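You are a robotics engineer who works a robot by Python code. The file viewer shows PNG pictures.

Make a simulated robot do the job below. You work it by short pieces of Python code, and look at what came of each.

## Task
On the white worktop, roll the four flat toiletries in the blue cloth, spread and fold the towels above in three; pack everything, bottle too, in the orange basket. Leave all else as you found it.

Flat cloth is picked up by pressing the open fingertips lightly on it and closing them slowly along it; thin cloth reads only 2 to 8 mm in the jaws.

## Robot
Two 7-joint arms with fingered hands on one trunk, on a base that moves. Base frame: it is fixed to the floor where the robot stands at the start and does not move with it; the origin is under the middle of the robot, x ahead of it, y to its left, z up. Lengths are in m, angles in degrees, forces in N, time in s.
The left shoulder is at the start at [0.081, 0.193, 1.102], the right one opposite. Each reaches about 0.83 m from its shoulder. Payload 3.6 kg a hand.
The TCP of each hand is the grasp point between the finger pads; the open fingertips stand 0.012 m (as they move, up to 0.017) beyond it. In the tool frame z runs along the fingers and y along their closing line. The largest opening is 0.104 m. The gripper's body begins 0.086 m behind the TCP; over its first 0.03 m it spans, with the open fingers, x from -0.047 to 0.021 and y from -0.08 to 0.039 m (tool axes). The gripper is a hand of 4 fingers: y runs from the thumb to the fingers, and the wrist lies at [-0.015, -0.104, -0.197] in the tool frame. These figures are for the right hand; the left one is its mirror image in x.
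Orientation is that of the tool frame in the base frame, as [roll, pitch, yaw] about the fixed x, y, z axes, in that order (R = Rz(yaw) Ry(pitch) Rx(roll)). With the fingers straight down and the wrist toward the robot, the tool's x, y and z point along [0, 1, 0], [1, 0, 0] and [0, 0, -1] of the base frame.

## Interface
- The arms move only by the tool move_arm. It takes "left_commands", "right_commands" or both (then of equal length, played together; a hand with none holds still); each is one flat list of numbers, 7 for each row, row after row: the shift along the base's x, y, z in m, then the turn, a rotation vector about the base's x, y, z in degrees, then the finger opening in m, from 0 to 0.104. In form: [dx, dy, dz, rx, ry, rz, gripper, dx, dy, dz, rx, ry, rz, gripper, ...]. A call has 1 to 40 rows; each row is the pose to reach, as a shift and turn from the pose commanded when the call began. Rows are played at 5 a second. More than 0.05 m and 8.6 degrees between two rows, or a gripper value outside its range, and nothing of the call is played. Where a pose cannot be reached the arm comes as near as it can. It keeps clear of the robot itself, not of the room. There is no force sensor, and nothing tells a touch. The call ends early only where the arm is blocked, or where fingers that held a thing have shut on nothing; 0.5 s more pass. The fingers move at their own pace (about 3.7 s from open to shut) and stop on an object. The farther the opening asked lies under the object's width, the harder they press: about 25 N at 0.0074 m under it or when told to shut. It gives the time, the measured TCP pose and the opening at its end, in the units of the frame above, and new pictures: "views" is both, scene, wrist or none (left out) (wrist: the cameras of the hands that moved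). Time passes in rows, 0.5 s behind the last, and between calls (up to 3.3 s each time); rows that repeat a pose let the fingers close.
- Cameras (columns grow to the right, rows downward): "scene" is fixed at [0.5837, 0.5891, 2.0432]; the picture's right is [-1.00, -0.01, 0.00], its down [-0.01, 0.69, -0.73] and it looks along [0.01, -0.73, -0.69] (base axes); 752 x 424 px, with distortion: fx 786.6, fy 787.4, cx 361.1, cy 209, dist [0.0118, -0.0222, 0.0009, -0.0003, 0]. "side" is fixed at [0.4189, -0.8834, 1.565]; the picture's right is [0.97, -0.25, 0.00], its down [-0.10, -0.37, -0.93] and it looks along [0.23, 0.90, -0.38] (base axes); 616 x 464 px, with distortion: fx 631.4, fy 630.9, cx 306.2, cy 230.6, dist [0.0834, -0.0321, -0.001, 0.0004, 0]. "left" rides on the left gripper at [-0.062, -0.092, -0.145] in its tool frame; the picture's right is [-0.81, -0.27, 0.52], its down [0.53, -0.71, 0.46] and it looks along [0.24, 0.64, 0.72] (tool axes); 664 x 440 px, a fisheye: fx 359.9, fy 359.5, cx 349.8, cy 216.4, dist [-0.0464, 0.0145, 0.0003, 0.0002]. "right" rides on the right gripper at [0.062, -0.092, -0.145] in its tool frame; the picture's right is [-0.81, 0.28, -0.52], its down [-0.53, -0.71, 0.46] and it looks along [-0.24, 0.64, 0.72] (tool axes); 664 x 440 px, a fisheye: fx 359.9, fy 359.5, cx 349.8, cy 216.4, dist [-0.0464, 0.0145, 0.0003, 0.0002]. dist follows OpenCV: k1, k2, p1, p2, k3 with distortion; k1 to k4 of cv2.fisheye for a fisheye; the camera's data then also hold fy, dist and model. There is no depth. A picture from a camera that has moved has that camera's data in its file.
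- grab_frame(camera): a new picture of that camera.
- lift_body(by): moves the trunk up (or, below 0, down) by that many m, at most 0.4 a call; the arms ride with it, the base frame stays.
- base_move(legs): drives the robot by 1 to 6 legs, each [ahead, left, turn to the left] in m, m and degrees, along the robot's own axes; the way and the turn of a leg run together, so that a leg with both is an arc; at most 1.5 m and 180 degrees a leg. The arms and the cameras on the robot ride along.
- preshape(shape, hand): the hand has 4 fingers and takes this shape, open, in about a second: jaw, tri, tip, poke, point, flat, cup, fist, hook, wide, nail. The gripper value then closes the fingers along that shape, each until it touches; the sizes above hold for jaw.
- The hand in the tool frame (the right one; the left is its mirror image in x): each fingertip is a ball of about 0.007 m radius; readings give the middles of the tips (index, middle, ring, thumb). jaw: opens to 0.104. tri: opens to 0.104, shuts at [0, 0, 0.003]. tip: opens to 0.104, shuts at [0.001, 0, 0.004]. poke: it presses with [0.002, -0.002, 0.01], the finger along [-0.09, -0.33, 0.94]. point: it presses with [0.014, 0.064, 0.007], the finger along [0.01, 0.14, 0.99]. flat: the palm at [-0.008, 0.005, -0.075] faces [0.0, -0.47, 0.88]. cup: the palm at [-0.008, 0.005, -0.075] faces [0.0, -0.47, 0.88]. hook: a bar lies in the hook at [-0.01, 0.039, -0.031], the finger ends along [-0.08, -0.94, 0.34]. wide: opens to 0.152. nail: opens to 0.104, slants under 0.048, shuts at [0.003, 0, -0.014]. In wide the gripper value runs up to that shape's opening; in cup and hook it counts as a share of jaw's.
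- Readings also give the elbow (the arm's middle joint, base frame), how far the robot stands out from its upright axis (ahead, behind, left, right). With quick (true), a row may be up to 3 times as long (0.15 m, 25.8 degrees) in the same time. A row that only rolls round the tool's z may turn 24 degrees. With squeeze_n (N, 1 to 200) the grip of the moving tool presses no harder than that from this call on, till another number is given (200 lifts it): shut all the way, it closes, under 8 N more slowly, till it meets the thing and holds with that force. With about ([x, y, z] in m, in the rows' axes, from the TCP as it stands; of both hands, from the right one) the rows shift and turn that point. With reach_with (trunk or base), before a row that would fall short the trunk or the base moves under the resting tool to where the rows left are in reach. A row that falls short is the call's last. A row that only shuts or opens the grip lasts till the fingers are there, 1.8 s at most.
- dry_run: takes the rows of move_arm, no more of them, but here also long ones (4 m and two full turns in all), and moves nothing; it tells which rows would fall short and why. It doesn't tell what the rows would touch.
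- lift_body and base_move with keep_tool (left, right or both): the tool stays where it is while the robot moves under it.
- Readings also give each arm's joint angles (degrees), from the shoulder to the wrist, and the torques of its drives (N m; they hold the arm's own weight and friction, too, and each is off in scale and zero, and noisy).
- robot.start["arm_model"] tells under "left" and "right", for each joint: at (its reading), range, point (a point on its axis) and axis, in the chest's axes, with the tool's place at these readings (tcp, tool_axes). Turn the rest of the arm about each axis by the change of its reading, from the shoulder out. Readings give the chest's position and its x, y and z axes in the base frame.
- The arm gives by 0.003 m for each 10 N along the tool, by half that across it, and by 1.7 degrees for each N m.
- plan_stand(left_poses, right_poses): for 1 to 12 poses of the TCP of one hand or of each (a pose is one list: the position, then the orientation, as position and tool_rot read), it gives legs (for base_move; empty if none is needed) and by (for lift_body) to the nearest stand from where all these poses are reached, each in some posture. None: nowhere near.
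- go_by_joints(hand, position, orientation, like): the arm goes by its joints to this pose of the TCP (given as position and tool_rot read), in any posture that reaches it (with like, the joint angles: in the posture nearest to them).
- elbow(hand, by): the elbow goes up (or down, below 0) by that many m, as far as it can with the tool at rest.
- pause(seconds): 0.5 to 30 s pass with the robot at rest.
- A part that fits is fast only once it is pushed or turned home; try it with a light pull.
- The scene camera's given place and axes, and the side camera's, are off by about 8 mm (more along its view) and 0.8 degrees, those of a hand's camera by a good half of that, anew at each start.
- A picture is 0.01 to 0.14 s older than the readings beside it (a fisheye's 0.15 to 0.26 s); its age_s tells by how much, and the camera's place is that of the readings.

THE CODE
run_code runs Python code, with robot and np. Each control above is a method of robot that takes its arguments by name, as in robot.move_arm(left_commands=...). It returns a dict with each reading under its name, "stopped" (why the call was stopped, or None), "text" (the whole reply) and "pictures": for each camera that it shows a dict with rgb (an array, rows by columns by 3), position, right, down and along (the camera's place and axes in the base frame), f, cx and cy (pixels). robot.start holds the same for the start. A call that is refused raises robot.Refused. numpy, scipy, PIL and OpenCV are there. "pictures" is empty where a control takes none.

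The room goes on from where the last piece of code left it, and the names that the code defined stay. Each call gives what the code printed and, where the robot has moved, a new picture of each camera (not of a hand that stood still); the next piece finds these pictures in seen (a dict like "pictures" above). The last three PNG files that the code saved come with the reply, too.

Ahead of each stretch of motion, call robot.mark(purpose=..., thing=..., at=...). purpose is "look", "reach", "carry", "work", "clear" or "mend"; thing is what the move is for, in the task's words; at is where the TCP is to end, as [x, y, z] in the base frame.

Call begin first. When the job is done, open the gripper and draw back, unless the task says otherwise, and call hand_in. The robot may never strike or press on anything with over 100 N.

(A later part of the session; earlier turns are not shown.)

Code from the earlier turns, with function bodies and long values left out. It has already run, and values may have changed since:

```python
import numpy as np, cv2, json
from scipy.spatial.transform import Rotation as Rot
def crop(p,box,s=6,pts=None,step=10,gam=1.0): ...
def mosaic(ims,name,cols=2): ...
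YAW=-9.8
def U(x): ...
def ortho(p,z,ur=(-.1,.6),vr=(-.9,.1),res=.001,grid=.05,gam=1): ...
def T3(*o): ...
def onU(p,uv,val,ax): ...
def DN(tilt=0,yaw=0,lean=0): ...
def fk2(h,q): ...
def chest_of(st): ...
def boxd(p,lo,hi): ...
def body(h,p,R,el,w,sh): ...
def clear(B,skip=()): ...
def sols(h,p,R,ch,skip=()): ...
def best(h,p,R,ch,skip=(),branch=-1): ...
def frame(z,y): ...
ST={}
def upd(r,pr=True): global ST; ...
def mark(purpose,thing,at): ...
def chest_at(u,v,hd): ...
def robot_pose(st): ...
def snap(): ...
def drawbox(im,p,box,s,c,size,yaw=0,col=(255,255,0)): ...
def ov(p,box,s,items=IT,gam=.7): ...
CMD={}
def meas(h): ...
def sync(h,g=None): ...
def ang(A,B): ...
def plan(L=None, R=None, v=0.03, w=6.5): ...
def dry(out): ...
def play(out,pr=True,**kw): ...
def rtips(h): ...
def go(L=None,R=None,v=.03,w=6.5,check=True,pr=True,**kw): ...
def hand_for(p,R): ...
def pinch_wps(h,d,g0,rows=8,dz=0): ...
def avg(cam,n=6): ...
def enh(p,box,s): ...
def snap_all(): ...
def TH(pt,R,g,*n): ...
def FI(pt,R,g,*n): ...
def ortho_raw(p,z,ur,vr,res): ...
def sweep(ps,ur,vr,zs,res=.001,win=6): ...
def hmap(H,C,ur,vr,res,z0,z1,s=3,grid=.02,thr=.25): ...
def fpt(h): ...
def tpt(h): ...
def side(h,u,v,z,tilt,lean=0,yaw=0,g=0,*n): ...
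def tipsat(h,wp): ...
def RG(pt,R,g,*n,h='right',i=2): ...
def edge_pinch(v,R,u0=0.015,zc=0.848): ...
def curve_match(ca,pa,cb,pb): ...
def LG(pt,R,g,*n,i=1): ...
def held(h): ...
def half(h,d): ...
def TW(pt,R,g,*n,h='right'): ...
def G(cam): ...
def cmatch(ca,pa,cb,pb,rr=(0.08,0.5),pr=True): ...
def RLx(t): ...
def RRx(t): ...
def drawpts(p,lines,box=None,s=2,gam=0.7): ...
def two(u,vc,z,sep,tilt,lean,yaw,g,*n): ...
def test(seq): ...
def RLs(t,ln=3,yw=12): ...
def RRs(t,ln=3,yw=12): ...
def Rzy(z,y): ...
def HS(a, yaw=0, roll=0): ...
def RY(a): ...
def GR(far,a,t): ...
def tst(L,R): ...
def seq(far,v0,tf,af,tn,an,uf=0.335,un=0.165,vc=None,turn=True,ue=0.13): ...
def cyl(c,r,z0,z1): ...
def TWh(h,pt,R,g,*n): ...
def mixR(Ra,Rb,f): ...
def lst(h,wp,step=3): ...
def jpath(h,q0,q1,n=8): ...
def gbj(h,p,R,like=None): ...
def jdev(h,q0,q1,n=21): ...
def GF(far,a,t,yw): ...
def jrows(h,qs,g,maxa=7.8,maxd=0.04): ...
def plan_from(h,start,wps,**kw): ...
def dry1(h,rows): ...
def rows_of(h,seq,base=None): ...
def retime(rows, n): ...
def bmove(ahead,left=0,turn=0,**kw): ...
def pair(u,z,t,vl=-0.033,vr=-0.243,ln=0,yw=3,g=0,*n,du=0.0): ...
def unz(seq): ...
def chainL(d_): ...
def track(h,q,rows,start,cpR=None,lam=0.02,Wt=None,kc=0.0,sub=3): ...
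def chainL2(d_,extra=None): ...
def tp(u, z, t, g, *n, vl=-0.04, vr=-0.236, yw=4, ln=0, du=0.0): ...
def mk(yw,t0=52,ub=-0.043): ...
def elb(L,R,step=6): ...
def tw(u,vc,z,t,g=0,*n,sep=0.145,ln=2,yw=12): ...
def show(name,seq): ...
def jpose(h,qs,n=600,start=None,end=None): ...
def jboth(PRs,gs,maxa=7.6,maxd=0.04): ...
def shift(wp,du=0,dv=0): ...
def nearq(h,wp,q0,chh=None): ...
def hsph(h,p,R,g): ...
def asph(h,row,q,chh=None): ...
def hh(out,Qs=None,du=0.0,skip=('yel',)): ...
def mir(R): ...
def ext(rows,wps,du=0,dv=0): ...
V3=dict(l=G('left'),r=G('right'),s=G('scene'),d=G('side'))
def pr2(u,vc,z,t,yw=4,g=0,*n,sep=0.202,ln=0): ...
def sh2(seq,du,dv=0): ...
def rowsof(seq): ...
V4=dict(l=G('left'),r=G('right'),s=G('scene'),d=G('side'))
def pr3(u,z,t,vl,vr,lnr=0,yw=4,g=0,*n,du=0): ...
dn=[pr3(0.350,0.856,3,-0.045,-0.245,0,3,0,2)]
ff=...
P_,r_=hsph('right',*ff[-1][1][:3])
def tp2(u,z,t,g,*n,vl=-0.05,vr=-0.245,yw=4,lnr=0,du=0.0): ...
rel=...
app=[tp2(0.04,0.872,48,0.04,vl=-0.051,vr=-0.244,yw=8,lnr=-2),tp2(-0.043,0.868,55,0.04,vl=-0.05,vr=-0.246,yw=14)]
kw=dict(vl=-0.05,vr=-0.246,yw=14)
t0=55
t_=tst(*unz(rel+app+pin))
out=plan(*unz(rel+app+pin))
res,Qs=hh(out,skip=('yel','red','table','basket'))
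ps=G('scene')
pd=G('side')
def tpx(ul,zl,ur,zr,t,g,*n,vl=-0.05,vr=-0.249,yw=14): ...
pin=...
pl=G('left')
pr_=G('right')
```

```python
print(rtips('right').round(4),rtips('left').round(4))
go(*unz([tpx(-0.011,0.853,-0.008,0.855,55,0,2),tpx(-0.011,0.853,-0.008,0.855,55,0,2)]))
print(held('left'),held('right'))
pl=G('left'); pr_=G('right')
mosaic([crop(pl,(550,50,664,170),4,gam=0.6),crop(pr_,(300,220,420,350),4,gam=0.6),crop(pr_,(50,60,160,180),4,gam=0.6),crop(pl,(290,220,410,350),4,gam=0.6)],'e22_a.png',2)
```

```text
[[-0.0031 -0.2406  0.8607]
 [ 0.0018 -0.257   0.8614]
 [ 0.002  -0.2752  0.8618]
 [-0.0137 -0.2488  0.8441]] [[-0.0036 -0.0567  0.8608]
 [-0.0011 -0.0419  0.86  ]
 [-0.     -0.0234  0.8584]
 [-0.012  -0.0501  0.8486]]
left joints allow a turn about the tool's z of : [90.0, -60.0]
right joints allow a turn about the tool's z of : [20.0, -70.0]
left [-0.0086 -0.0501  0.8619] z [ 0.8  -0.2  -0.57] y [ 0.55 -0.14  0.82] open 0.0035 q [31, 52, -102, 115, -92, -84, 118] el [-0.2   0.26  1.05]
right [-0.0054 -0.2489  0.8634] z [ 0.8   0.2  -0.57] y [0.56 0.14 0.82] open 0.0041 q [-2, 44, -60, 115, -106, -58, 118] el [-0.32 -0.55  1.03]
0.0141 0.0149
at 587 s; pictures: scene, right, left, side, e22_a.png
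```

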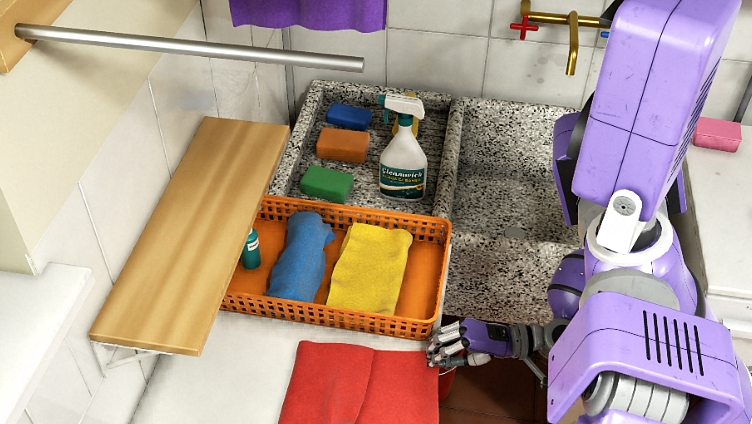

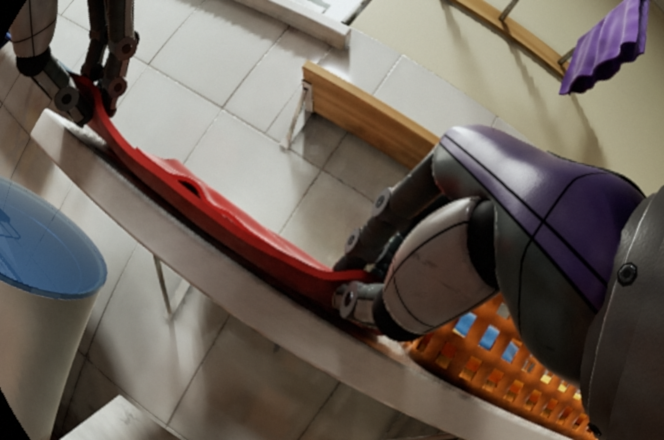

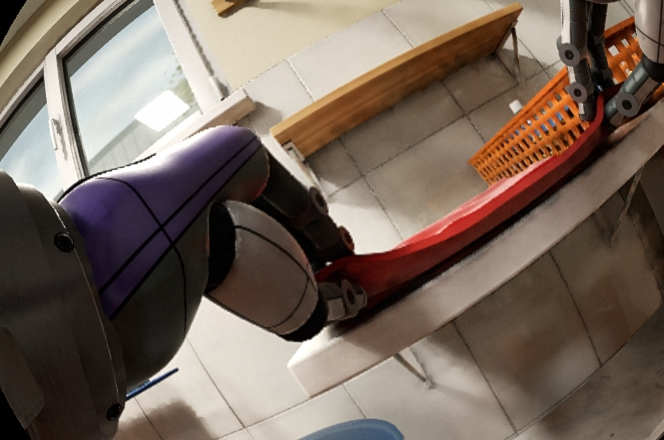

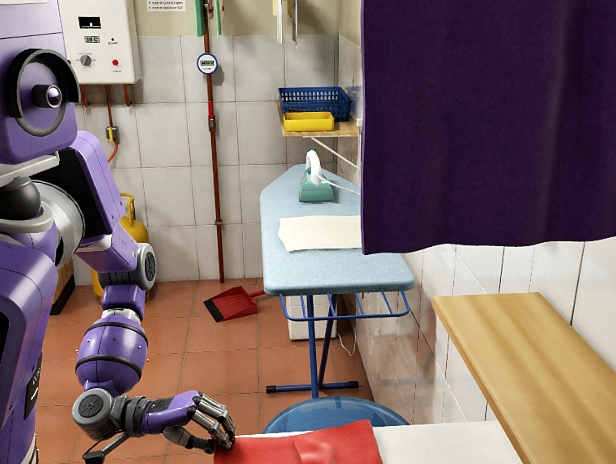

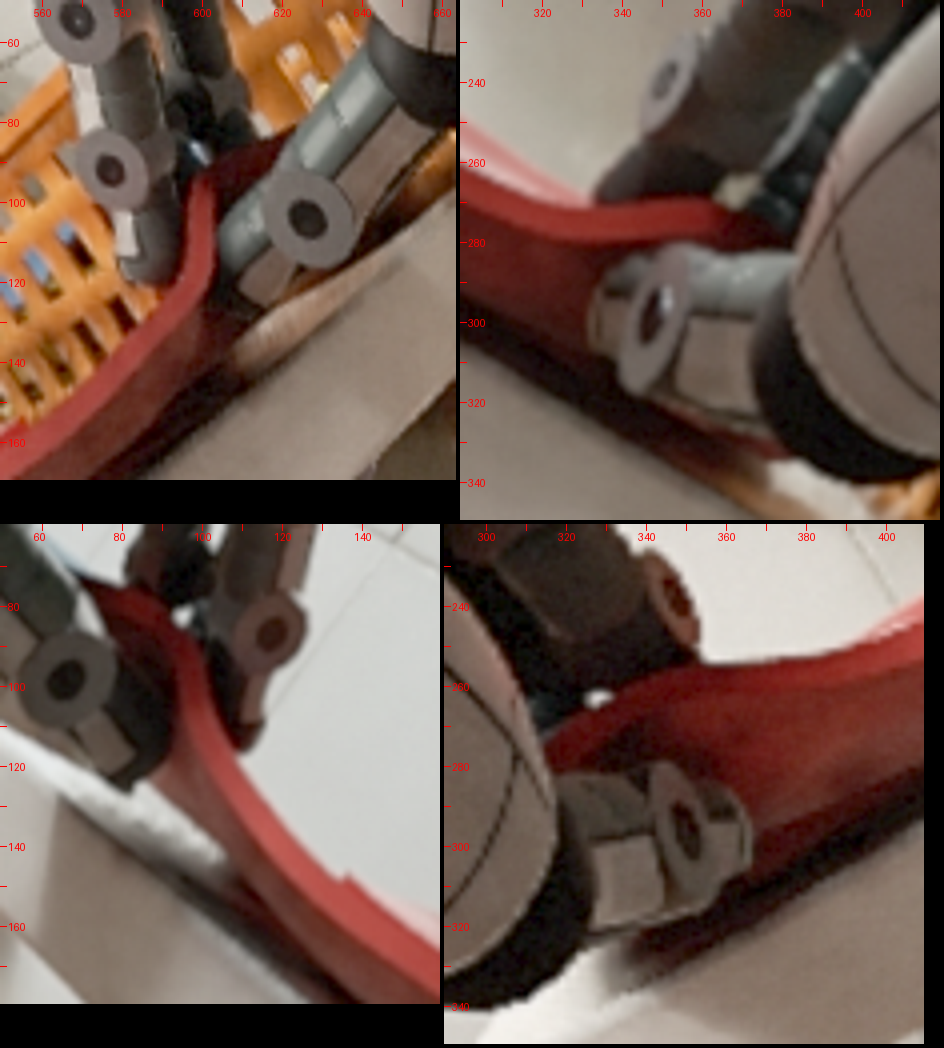

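```python
mark('work','red towel',(-0.135,-0.242,0.862))
r=bmove(-0.127,0.006)
print(held('left'),held('right'))
ps=G('scene'); pd=G('side')
mosaic([ortho(ps,0.85,(-0.2,0.25),(-0.4,0.05),0.0007,gam=0.8),crop(pd,(100,380,370,464),2.5)],'e23_a.png',2)
```

```text
left [-0.1377 -0.0433  0.8619] z [ 0.8  -0.2  -0.57] y [ 0.55 -0.14  0.82] open 0.0006 q [31, 52, -102, 115, -92, -84, 118] el [-0.33  0.26  1.05]
right [-0.1356 -0.2416  0.8634] z [ 0.8   0.19 -0.57] y [0.56 0.14 0.82] open 0.0012 q [-2, 44, -60, 115, -106, -58, 118] el [-0.45 -0.55  1.03]
base [-0.4145 -0.1525] -10.3
0.014 0.0128
at 589 s; pictures: scene, right, left, side, e23_a.png
```

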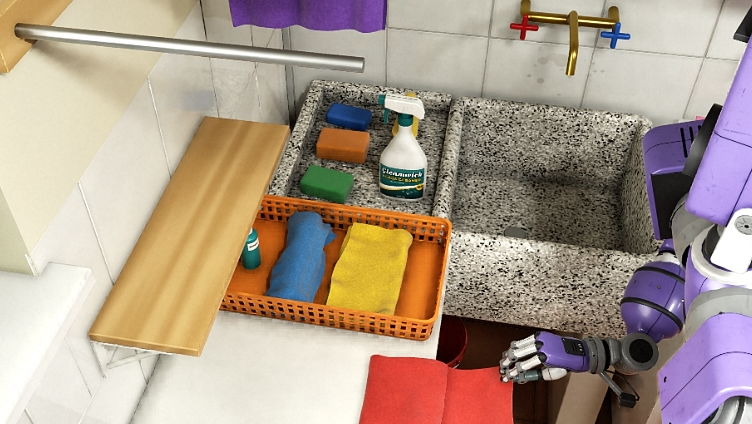

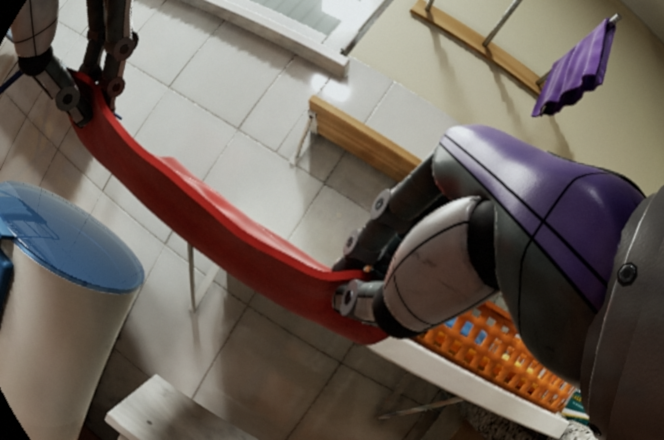

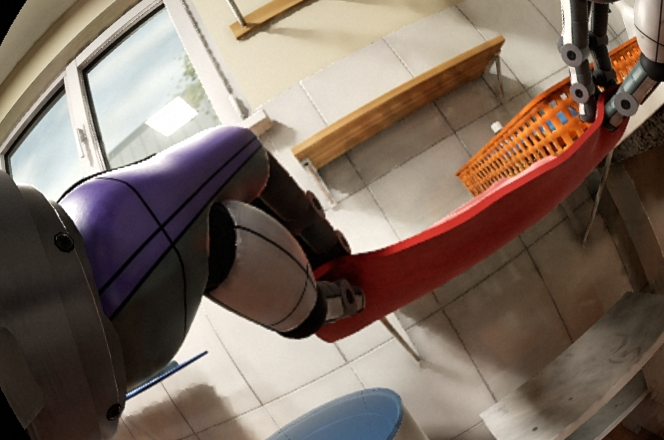

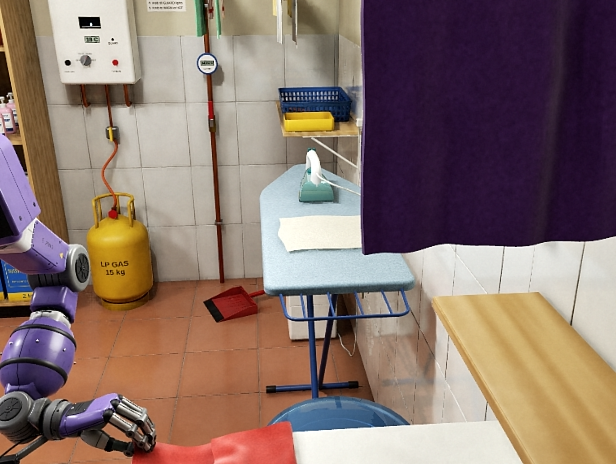

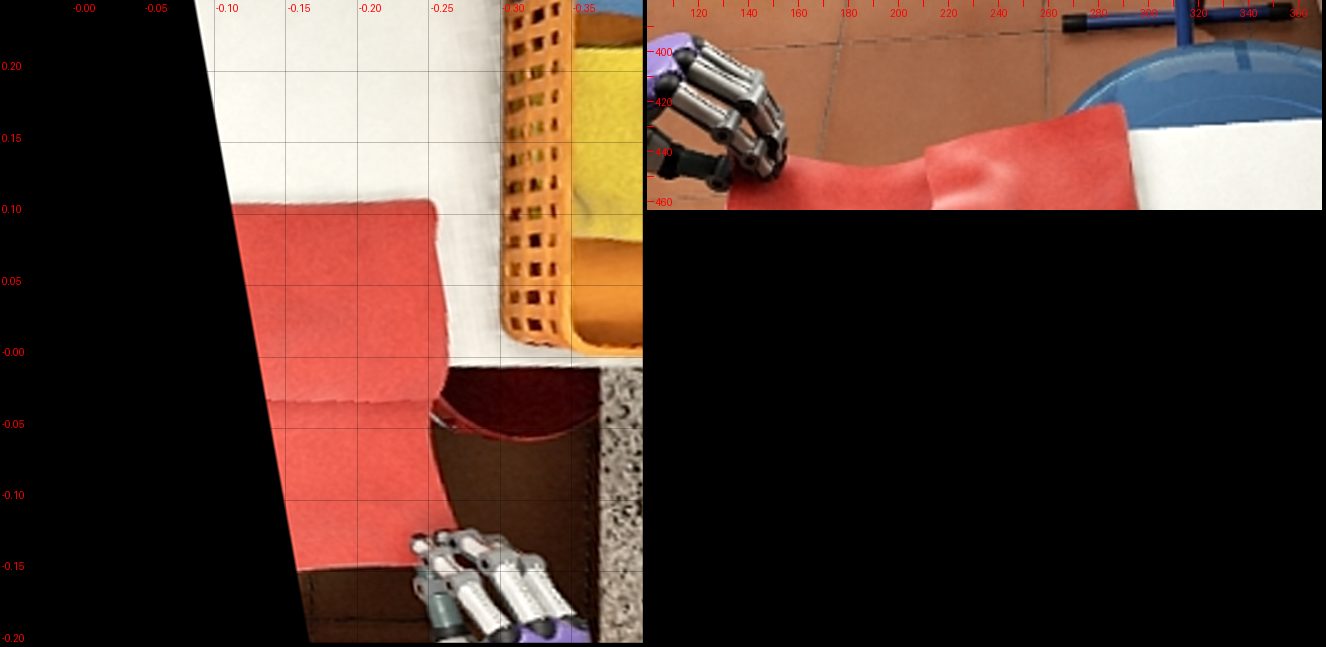

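```python
def tq(u,z,t,g,*n,f=0,yw=4,du=0.0,v0=(-0.043,-0.2415),v1=(-0.030,-0.228)):
    return tp(u,z,t,g,*n,vl=v0[0]+(v1[0]-v0[0])*f,vr=v0[1]+(v1[1]-v0[1])*f,yw=yw,du=du)
fold=[tq(-0.133,0.878,53,0,yw=13,f=0.05),tq(-0.110,0.912,48,0,yw=11,f=0.2),tq(-0.076,0.936,40,0,yw=8,f=0.4),tq(-0.035,0.945,27,0,yw=5,f=0.6),tq(0.004,0.932,12,0,f=0.8),tq(0.033,0.902,0,0,f=1),tq(0.044,0.872,-8,0,2,f=1,du=-0.001)]
mark('work','red towel',(0.052,-0.228,0.873))
go(*unz(fold),v=0.025)
print(held('left'),held('right'))
ps=G('scene'); pl=G('left'); pr_=G('right')
mosaic([ortho(pl,0.845,(-0.12,0.18),(-0.33,0.05),0.0006,gam=0.7),ortho(pr_,0.845,(-0.12,0.18),(-0.33,0.05),0.0006,gam=0.7)],'e24_a.png',2)
```

```text
left joints allow a turn about the tool's z of : [200.0, -130.0]
right joints allow a turn about the tool's z of : [70.0, -160.0]
left [ 0.0508 -0.0305  0.8743] z [-0.14  0.01 -0.99] y [ 0.99 -0.07 -0.14] open 0.0006 q [69, 45, -75, 110, 34, -73, 64] el [-0.18  0.23  1.11]
right [ 0.053  -0.2269  0.874 ] z [-0.14 -0.01 -0.99] y [ 0.99  0.07 -0.14] open 0.0 q [43, 17, -38, 106, 12, -90, 36] el [-0.23 -0.43  0.99]
0.0144 0.0128
at 592 s; pictures: scene, right, left, side, e24_a.png
```

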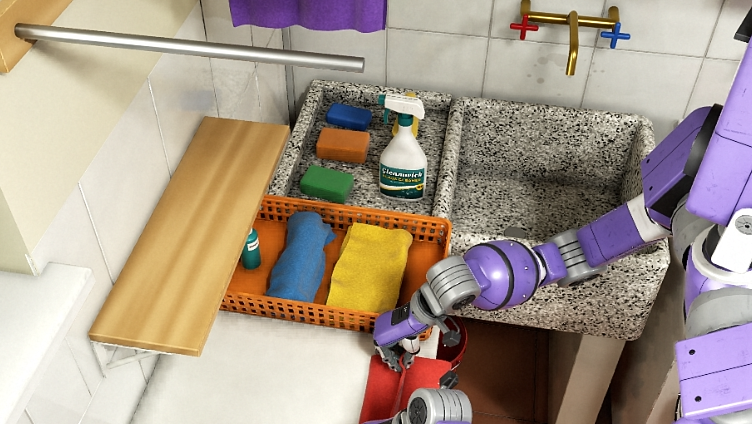

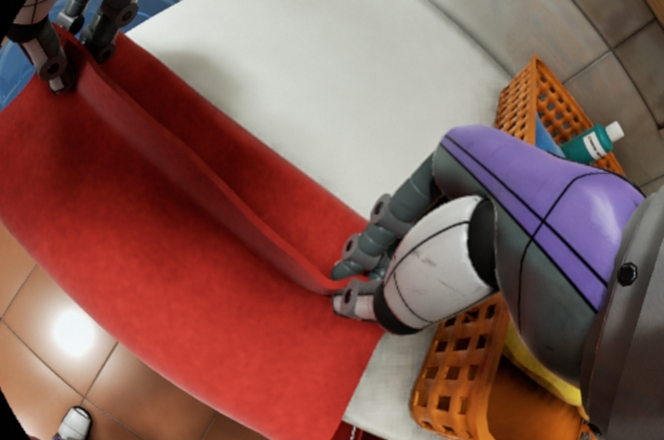

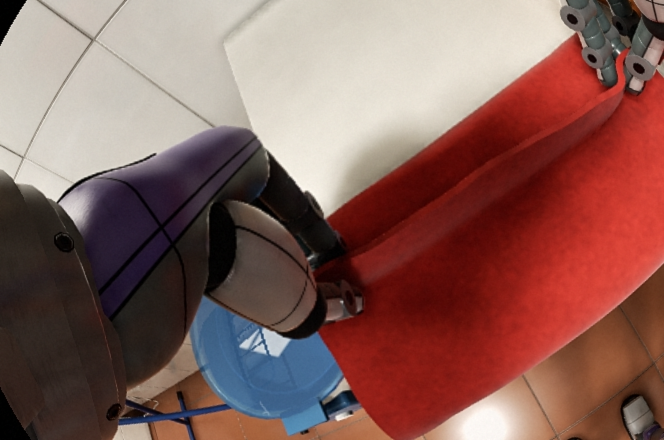

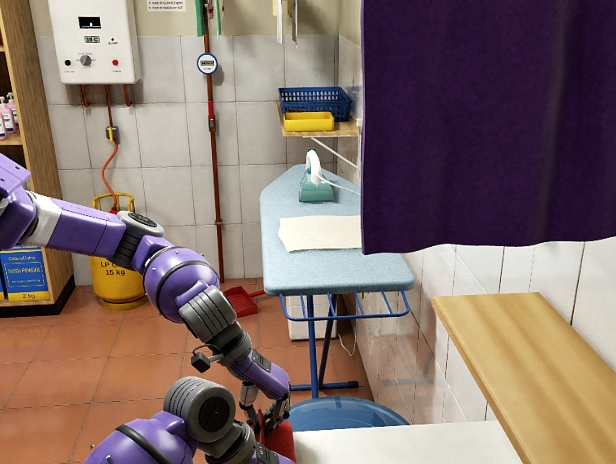

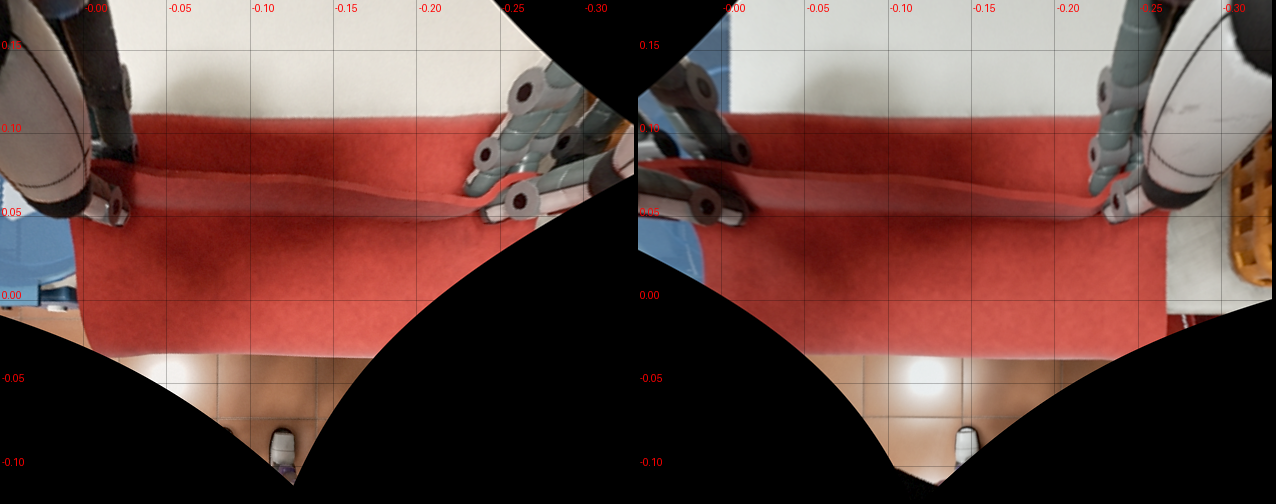

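```python
kw=dict(vl=-0.030,vr=-0.227)
k2=dict(vl=-0.062,vr=-0.208)
rel=[tp(0.049,0.872,0,0.02,3,**kw),tp(0.056,0.879,8,0.04,3,**kw)]
app=[tp(0.03,0.905,25,0.05,yw=7,vl=-0.040,vr=-0.222),tp(-0.025,0.898,48,0.056,yw=11,vl=-0.056,vr=-0.212),tp(-0.053,0.868,62,0.056,yw=12,**k2)]
pin=[tp(-0.053,0.835,62,0.056,2,yw=12,**k2),tp(-0.044,0.816,62,0.056,2,yw=12,**k2),tp(-0.017,0.817,62,0.052,2,yw=12,**k2),tp(-0.015,0.831,62,0.028,4,yw=12,**k2),tp(-0.0145,0.838,62,0.012,3,yw=12,**k2),tp(-0.0135,0.844,62,0,3,yw=12,**k2),tp(-0.0135,0.846,62,0,2,yw=12,**k2)]
car=[tw(-0.002,-0.135,0.895,58,ln=0.5),tw(0.035,-0.135,0.965,48),tw(0.085,-0.155,1.04,40),tw(0.15,-0.30,1.065,35),tw(0.195,-0.432,1.03,30)]
lay=[tw(0.205,-0.432,1.02,28,sep=0.128,yw=17,ln=3),tw(0.208,-0.432,0.978,25,sep=0.128,yw=17,ln=3),tw(0.185,-0.433,0.946,21,sep=0.132,yw=15,ln=3),tw(0.152,-0.434,0.911,16,sep=0.14,yw=12),tw(0.122,-0.434,0.886,12,sep=0.143,yw=10)]
t_=tst(*unz(rel+app+pin+car+lay)); print(t_); assert 'every row' in t_
mark('clear','red towel',(0.083,-0.227,0.885))
go(*unz(rel),pr=False)
mark('reach','red towel',(-0.04,-0.208,0.90))
go(*unz(app))
ps=G('scene'); pd=G('side'); pl=G('left'); pr_=G('right')
mosaic([ortho(ps,0.855,(-0.2,0.25),(-0.4,0.05),0.0007,gam=0.8),crop(pd,(150,380,420,464),2.5)],'e25_a.png',2)
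```

```text
every row is in reach 
left joints allow a turn about the tool's z of : [50.0, -70.0]
right joints allow a turn about the tool's z of : [90.0, -220.0]
left joints allow a turn about the tool's z of : [260.0, -150.0]
right joints allow a turn about the tool's z of : [20.0, -270.0]
left [-0.0396 -0.065   0.9015] z [ 0.86 -0.18 -0.47] y [ 0.46 -0.1   0.88] open 0.0557 q [33, 48, -86, 114, -88, -74, 117] el [-0.31  0.25  1.04]
right [-0.0396 -0.2043  0.901 ] z [ 0.86  0.18 -0.47] y [0.46 0.1  0.88] open 0.0548 q [1, 27, -44, 112, -110, -41, 116] el [-0.44 -0.47  0.98]
at 596 s; pictures: scene, right, left, side, e25_a.png
```

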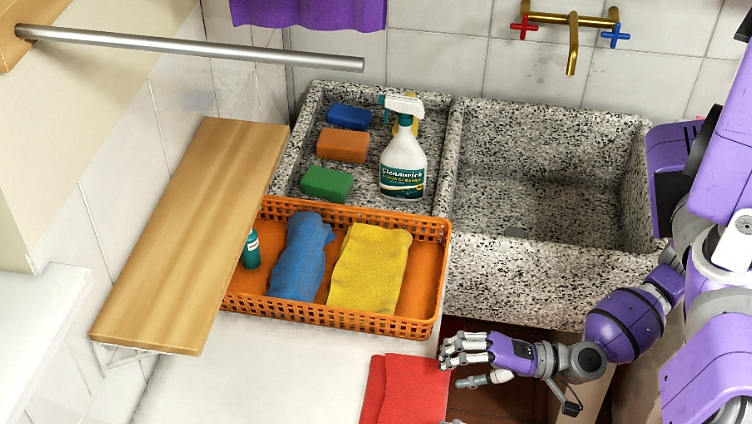

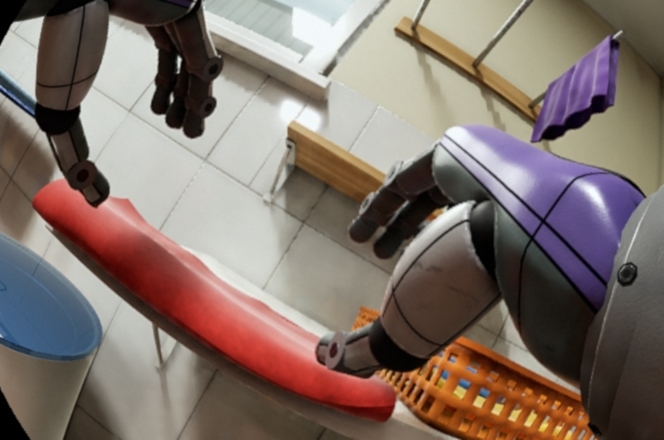

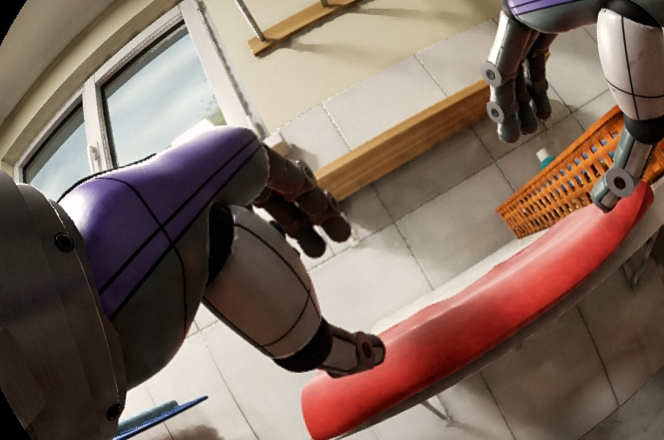

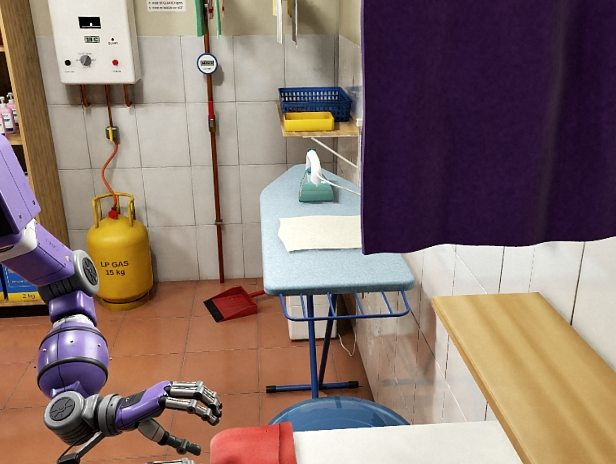

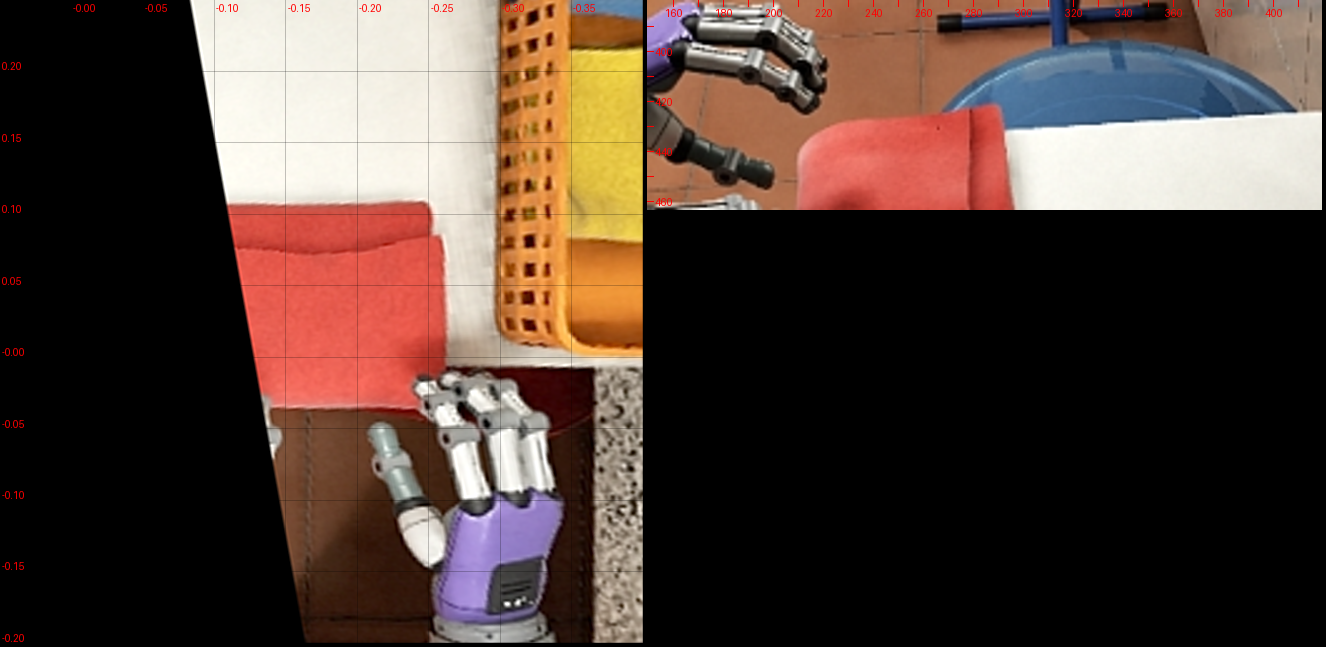

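```python
for uv in [(300,397),(250,371)]: print(onU(pr_,uv,-0.026,0).round(4))
for uv in [(380,410),(430,381)]: print(onU(pl,uv,-0.026,0).round(4))
k2=dict(vl=-0.059,vr=-0.205)
pin=[tp(-0.053,0.835,62,0.056,2,yw=12,**k2),tp(-0.044,0.814,62,0.056,2,yw=12,**k2),tp(-0.017,0.815,62,0.052,2,yw=12,**k2),tp(-0.0155,0.831,62,0.028,4,yw=12,**k2),tp(-0.015,0.839,62,0.012,3,yw=12,**k2),tp(-0.014,0.845,62,0,3,yw=12,**k2),tp(-0.014,0.848,62,0,2,yw=12,**k2)]
go(*unz(pin),squeeze_n=18)
print(held('left'),held('right'))
```

```text
[-0.026  -0.2114  0.8314]
[-0.026  -0.1808  0.8307]
[-0.026  -0.046   0.8309]
[-0.026  -0.0778  0.8329]
left joints allow a turn about the tool's z of : [90.0, -150.0]
right joints allow a turn about the tool's z of : [40.0, -270.0]
left [-0.0135 -0.0597  0.8562] z [ 0.86 -0.18 -0.47] y [ 0.46 -0.1   0.88] open 0.0078 q [34, 43, -86, 101, -90, -73, 125] el [-0.3   0.23  1.02]
right [-0.0129 -0.2048  0.8564] z [ 0.86  0.18 -0.47] y [0.46 0.1  0.88] open 0.0087 q [8, 25, -48, 98, -114, -44, 126] el [-0.41 -0.46  0.97]
0.02 0.0193
at 601 s; pictures: scene, right, left, side
```

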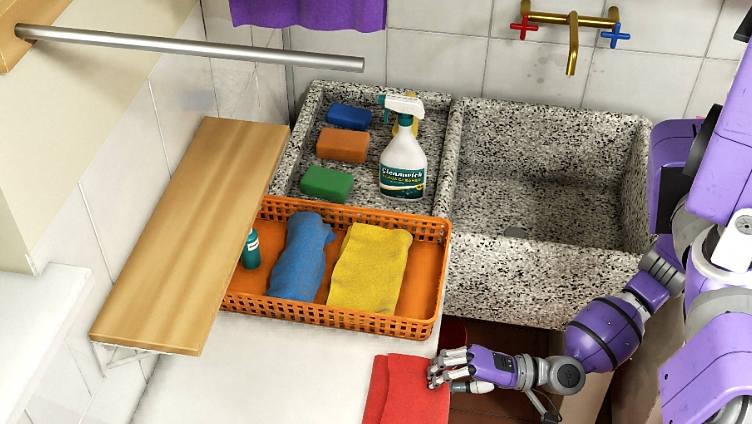

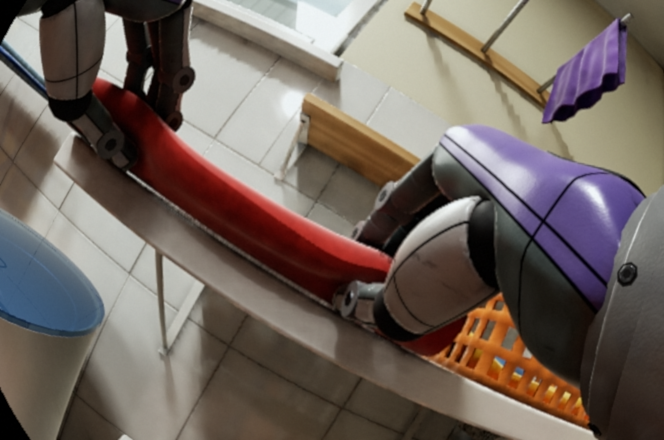

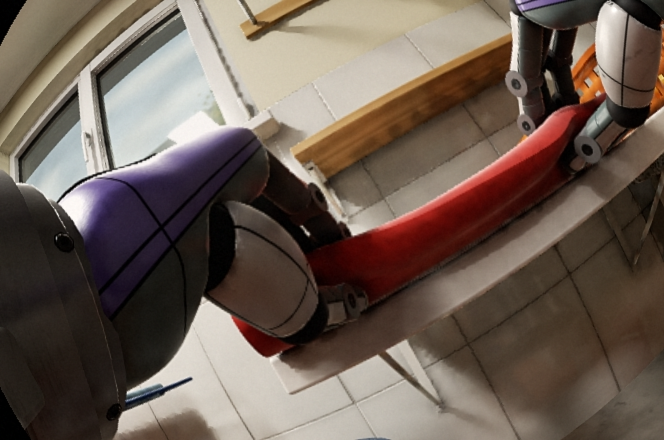

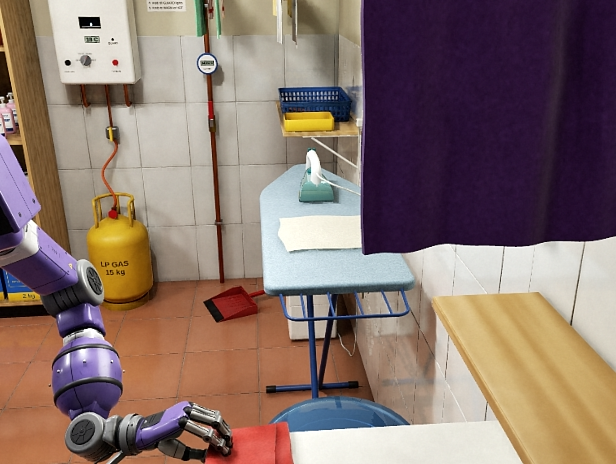

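```python
car=[tw(-0.002,-0.132,0.895,58,ln=0.5),tw(0.035,-0.132,0.965,48),tw(0.085,-0.152,1.04,40),tw(0.15,-0.30,1.065,35),tw(0.197,-0.432,1.035,30)]
mark('carry','red towel',(0.122,-0.506,0.886))
go(*unz(car),v=0.028)
print(held('left'),held('right'))
ps=G('scene'); pd=G('side'); pl=G('left'); pr_=G('right')
mosaic([crop(ps,(230,130,470,350),3,gam=0.8)],'e26_a.png',1)
```

```text
left joints allow a turn about the tool's z of : [50.0, -40.0]
right joints allow a turn about the tool's z of : [200.0, 0.0]
left [ 0.1959 -0.3599  1.0348] z [ 0.48 -0.14 -0.86] y [ 0.85 -0.18  0.5 ] open 0.0035 q [86, -6, -81, 71, 2, -65, 77] el [-0.08 -0.03  1.15]
right [ 0.1966 -0.5046  1.0355] z [ 0.48  0.14 -0.87] y [0.85 0.18 0.5 ] open 0.007 q [58, 65, -42, 92, 62, -24, 12] el [-0.27 -0.63  1.16]
0.0193 0.0186
at 607 s; pictures: scene, right, left, side, e26_a.png
```

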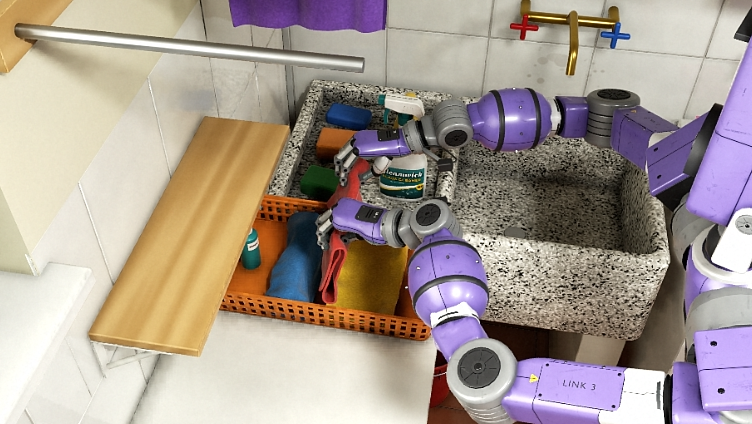

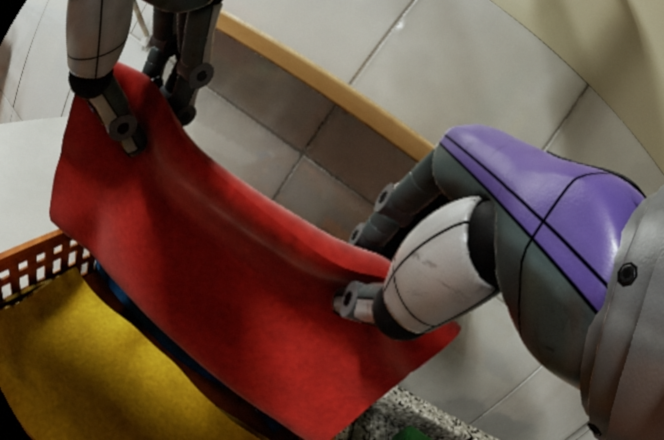

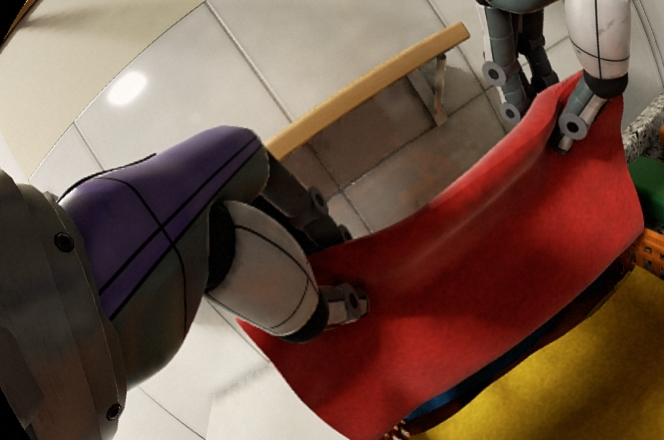

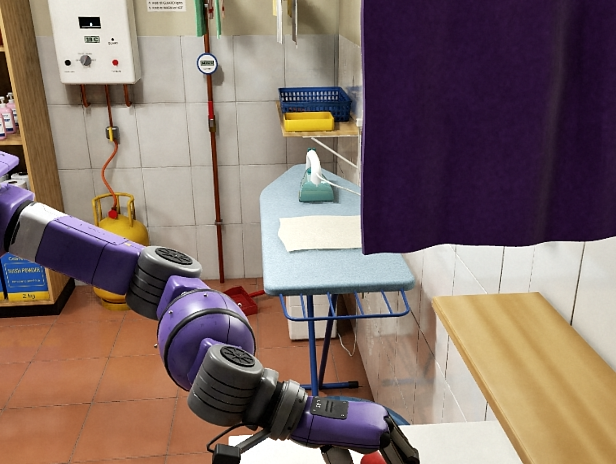

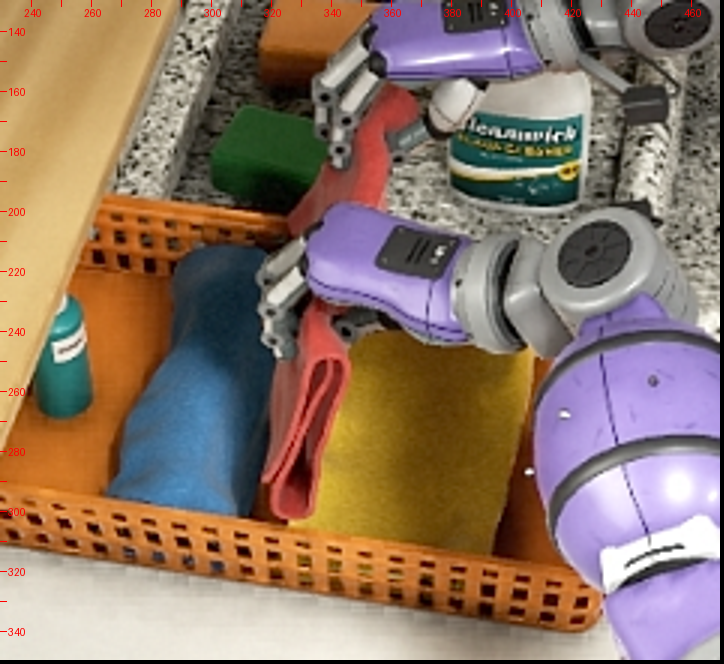

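```python
a=onU(pr_,(51,217),0.195,0); b=onU(pl,(643,232),0.2,0); print(a.round(4),b.round(4))
print('yellow near fold top',T3((pl,(520,420)),(pr_,(160,400))))
dv=float(np.clip(-0.4335-(a[1]+b[1])/2,-0.008,0.008)); print(dv); vc=-0.432+dv
lay=[tw(0.205,vc,1.022,28,sep=0.13,yw=16,ln=3),tw(0.208,vc,0.982,25,sep=0.13,yw=16,ln=3),tw(0.185,vc,0.948,21,sep=0.134,yw=15,ln=3),tw(0.152,vc,0.912,17,sep=0.141,yw=12),tw(0.120,vc,0.888,15,sep=0.144,yw=10)]
go(*unz(lay),v=0.016)
print(held('left'),held('right'))
```

```text
[ 0.195  -0.2886  0.9142] [ 0.2    -0.5706  0.9026]
yellow near fold top (array([ 0.3489, -0.411 ,  0.5509]), array([0.0051, 0.0051]))
-0.003874730468255705
left joints allow a turn about the tool's z of : [60.0, -30.0]
right joints allow a turn about the tool's z of : [80.0, 0.0]
left [ 0.1194 -0.3641  0.8881] z [ 0.25 -0.08 -0.97] y [ 0.95 -0.17  0.26] open 0.0023 q [77, -9, -89, 66, 8, -66, 83] el [-0.11 -0.04  1.1 ]
right [ 0.1197 -0.5076  0.8884] z [ 0.25  0.08 -0.96] y [0.95 0.17 0.26] open 0.007 q [46, 66, -47, 93, 51, -24, 22] el [-0.29 -0.63  1.14]
0.0204 0.0189
at 610 s; pictures: scene, right, left, side
```

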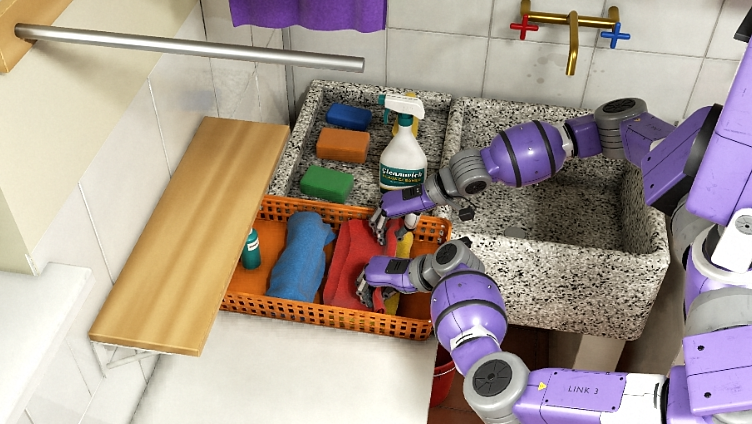

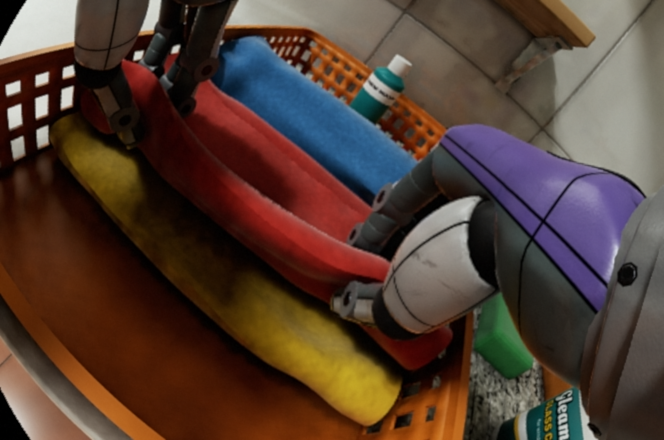

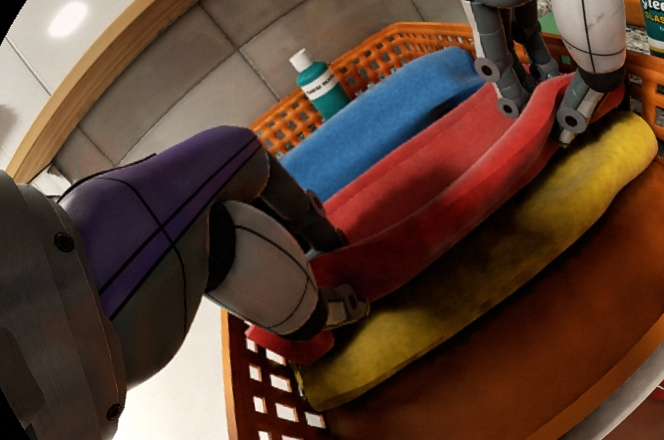

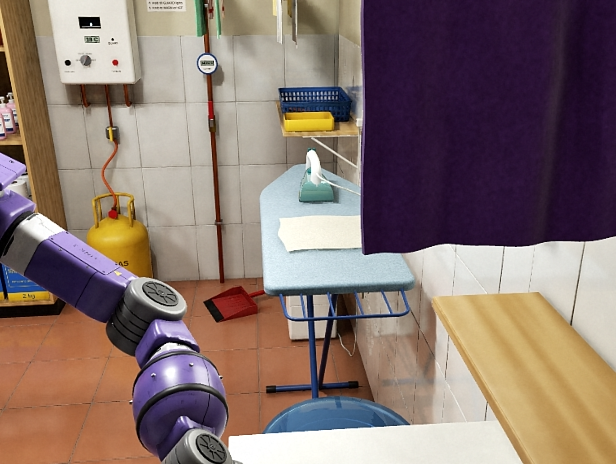

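```python
rel=[tw(0.110,vc,0.887,12,0.022,3,sep=0.144,yw=10),tw(0.098,vc,0.887,9,0.042,4,sep=0.144,yw=10),tw(0.090,vc,0.896,9,0.042,2,sep=0.144,yw=10),tw(0.090,-0.43,0.935,15,0.04,2,sep=0.155,yw=10),tw(0.092,-0.42,0.985,26,0.034,sep=0.18,yw=10,ln=1)]
mark('clear','red towel',(0.092,-0.51,0.985))
go(*unz(rel))
```

```text
left joints allow a turn about the tool's z of : [80.0, -70.0]
right joints allow a turn about the tool's z of : [110.0, 0.0]
left [ 0.0915 -0.33    0.9855] z [ 0.43 -0.1  -0.9 ] y [ 0.88 -0.15  0.44] open 0.0336 q [81, 1, -88, 94, 0, -84, 85] el [-0.09  0.01  1.11]
right [ 0.0914 -0.5103  0.9854] z [ 0.43  0.09 -0.9 ] y [0.89 0.16 0.44] open 0.0339 q [28, 81, -31, 111, 25, -18, 55] el [-0.34 -0.66  1.2 ]
at 613 s; pictures: scene, right, left, side
```

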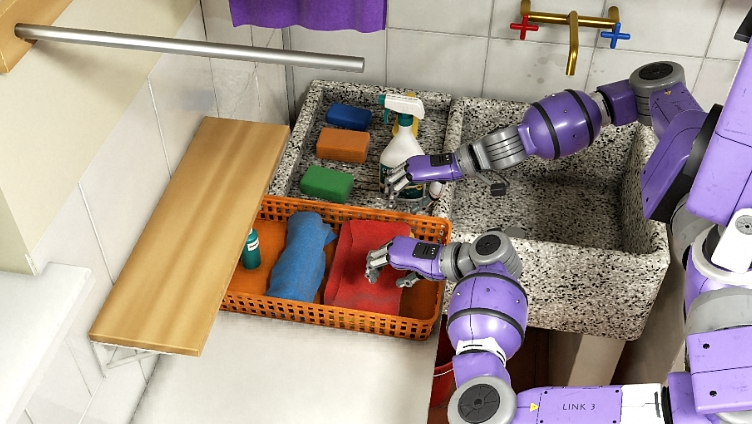

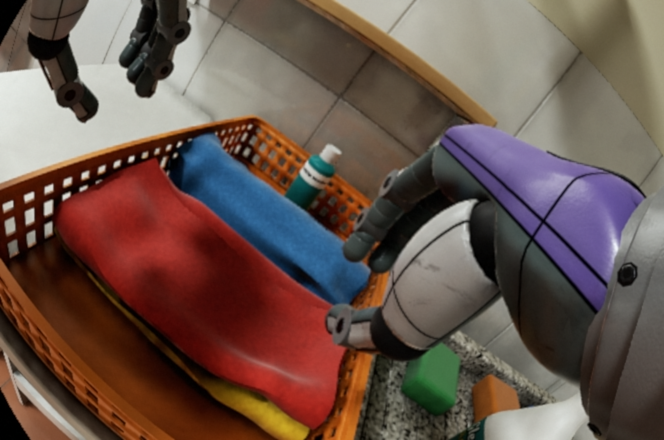

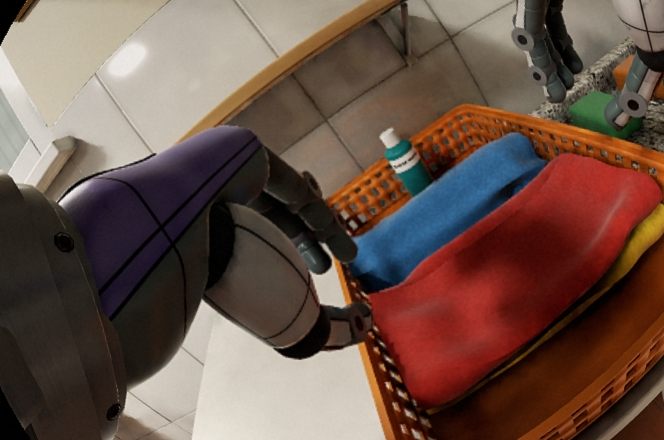

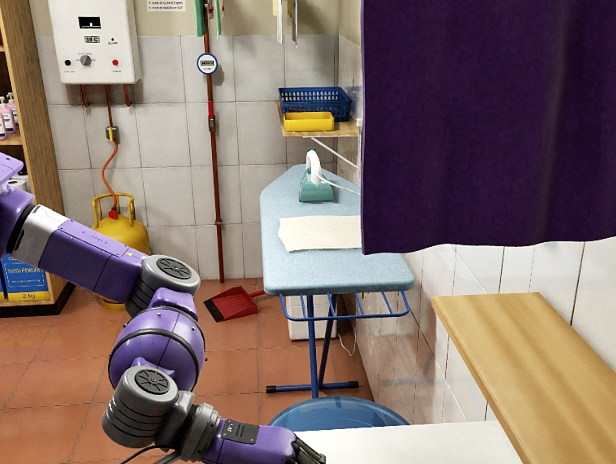

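```python
print(robot.start['stands out'],ST['stands out'],ST['robot x, y, heading'])
x,y,hd=ST['robot x, y, heading']; B0=U(np.array([x,y,0.])); print(B0,hd-YAW)
ch0=chest_of(ST); print(ch0[0].round(3),ch0[1].round(3))
def chest_at(bu,bv,dh):
    Rz_=Rot.from_euler('z',dh,degrees=True).as_matrix()
    return (np.array([bu,bv,0])+Rz_@(ch0[0]-B0),Rz_@ch0[1])
gF=TWh('right',(0.35,-0.477,1.408),GR('right',70,150),0.024); gN=TWh('left',(0.158,-0.477,1.408),GR('right',62,155),0.024)
for bu,bv,dh in ((-0.287,-0.165,0),(-0.287,-0.24,0),(-0.287,-0.165,-15),(-0.287,-0.165,-25),(-0.287,-0.21,-10),(-0.287,-0.21,-15),(-0.287,-0.21,-20),(-0.30,-0.23,-10)):
    c_=chest_at(bu,bv,dh); s=''
    for h,wp,br in (('left',gN,-1),('right',gF,1)):
        Sx=[x for x in sols(h,wp[0],wp[1],c_,skip=('yel','red','pur')) if x['q'][5]*br>0]
        if Sx:
            b=max(Sx,key=lambda x:x['m']); s+=f" {h} {np.round(b['q']).astype(int).tolist()} m{b['m']:.0f}"
        else: s+=f' {h} none'
    print(bu,bv,dh,s)
```

```text
[0.5, 0.28, 0.33, 0.53] [0.56, 0.26, 0.26, 0.57] [0.0797, -0.0762, -10.2]
[-0.4147 -0.1525  0.    ] -0.3999999999999986
[-0.392 -0.156  1.266] [[ 0.95   0.011  0.313]
 [-0.011  1.    -0.004]
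 [-0.313  0.     0.95 ]]
-0.287 -0.165 0  left none right [81, 33, -40, 55, 62, 59, 77] m53
-0.287 -0.24 0  left [101, -21, -89, 72, -69, -79, -4] m2 right [84, 31, -51, 62, 74, 63, 64] m52
-0.287 -0.165 -15  left [103, -19, -90, 61, -66, -82, -5] m4 right none
-0.287 -0.165 -25  left [104, -6, -92, 73, -64, -87, -11] m17 right none
-0.287 -0.21 -10  left [104, -16, -92, 72, -65, -84, -6] m7 right [99, 18, -81, 41, 91, 74, 76] m39
-0.287 -0.21 -15  left [102, -9, -90, 77, -67, -84, -10] m14 right [108, 3, -121, 22, 126, 81, 88] m20
-0.287 -0.21 -20  left [105, -3, -92, 82, -63, -88, -12] m20 right none
-0.3 -0.23 -10  left [101, -11, -89, 76, -68, -81, -7] m12 right [108, 11, -110, 32, 117, 82, 80] m30
at 613 s; pictures: none, as the robot has not moved
```

```python
ps=G('scene'); print(U(np.array(ps['position'])).round(3))
im=crop(V4['s'],(400,210,752,424),3.6,gam=0.6,step=10); 
pS=V3['s']
mosaic([im,crop(ps,(400,210,752,424),3.6,gam=0.6,step=10)],'e27_a.png',1)
for nm,uv,z in (('sink near-left top corner',(668,255),0.87),('sink left top',(460,232),0.87),('bucket rim',(466,335),0.28),('bucket rim',(466,335),0.22),('bucket rim low',(445,372),0.28)):
    print(nm,z,onU(ps,uv,z,2).round(3))
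print([k for k in robot.start['pictures']])
```

```text
[-0.025  0.58   2.038]
sink near-left top corner 0.87 [-0.438 -0.582  0.87 ]
sink left top 0.87 [-0.022 -0.573  0.87 ]
bucket rim 0.28 [-0.071 -0.763  0.28 ]
bucket rim 0.22 [-0.073 -0.809  0.22 ]
bucket rim low 0.28 [-0.027 -0.633  0.28 ]
['scene', 'right', 'left', 'side']
at 613 s; pictures: e27_a.png
```

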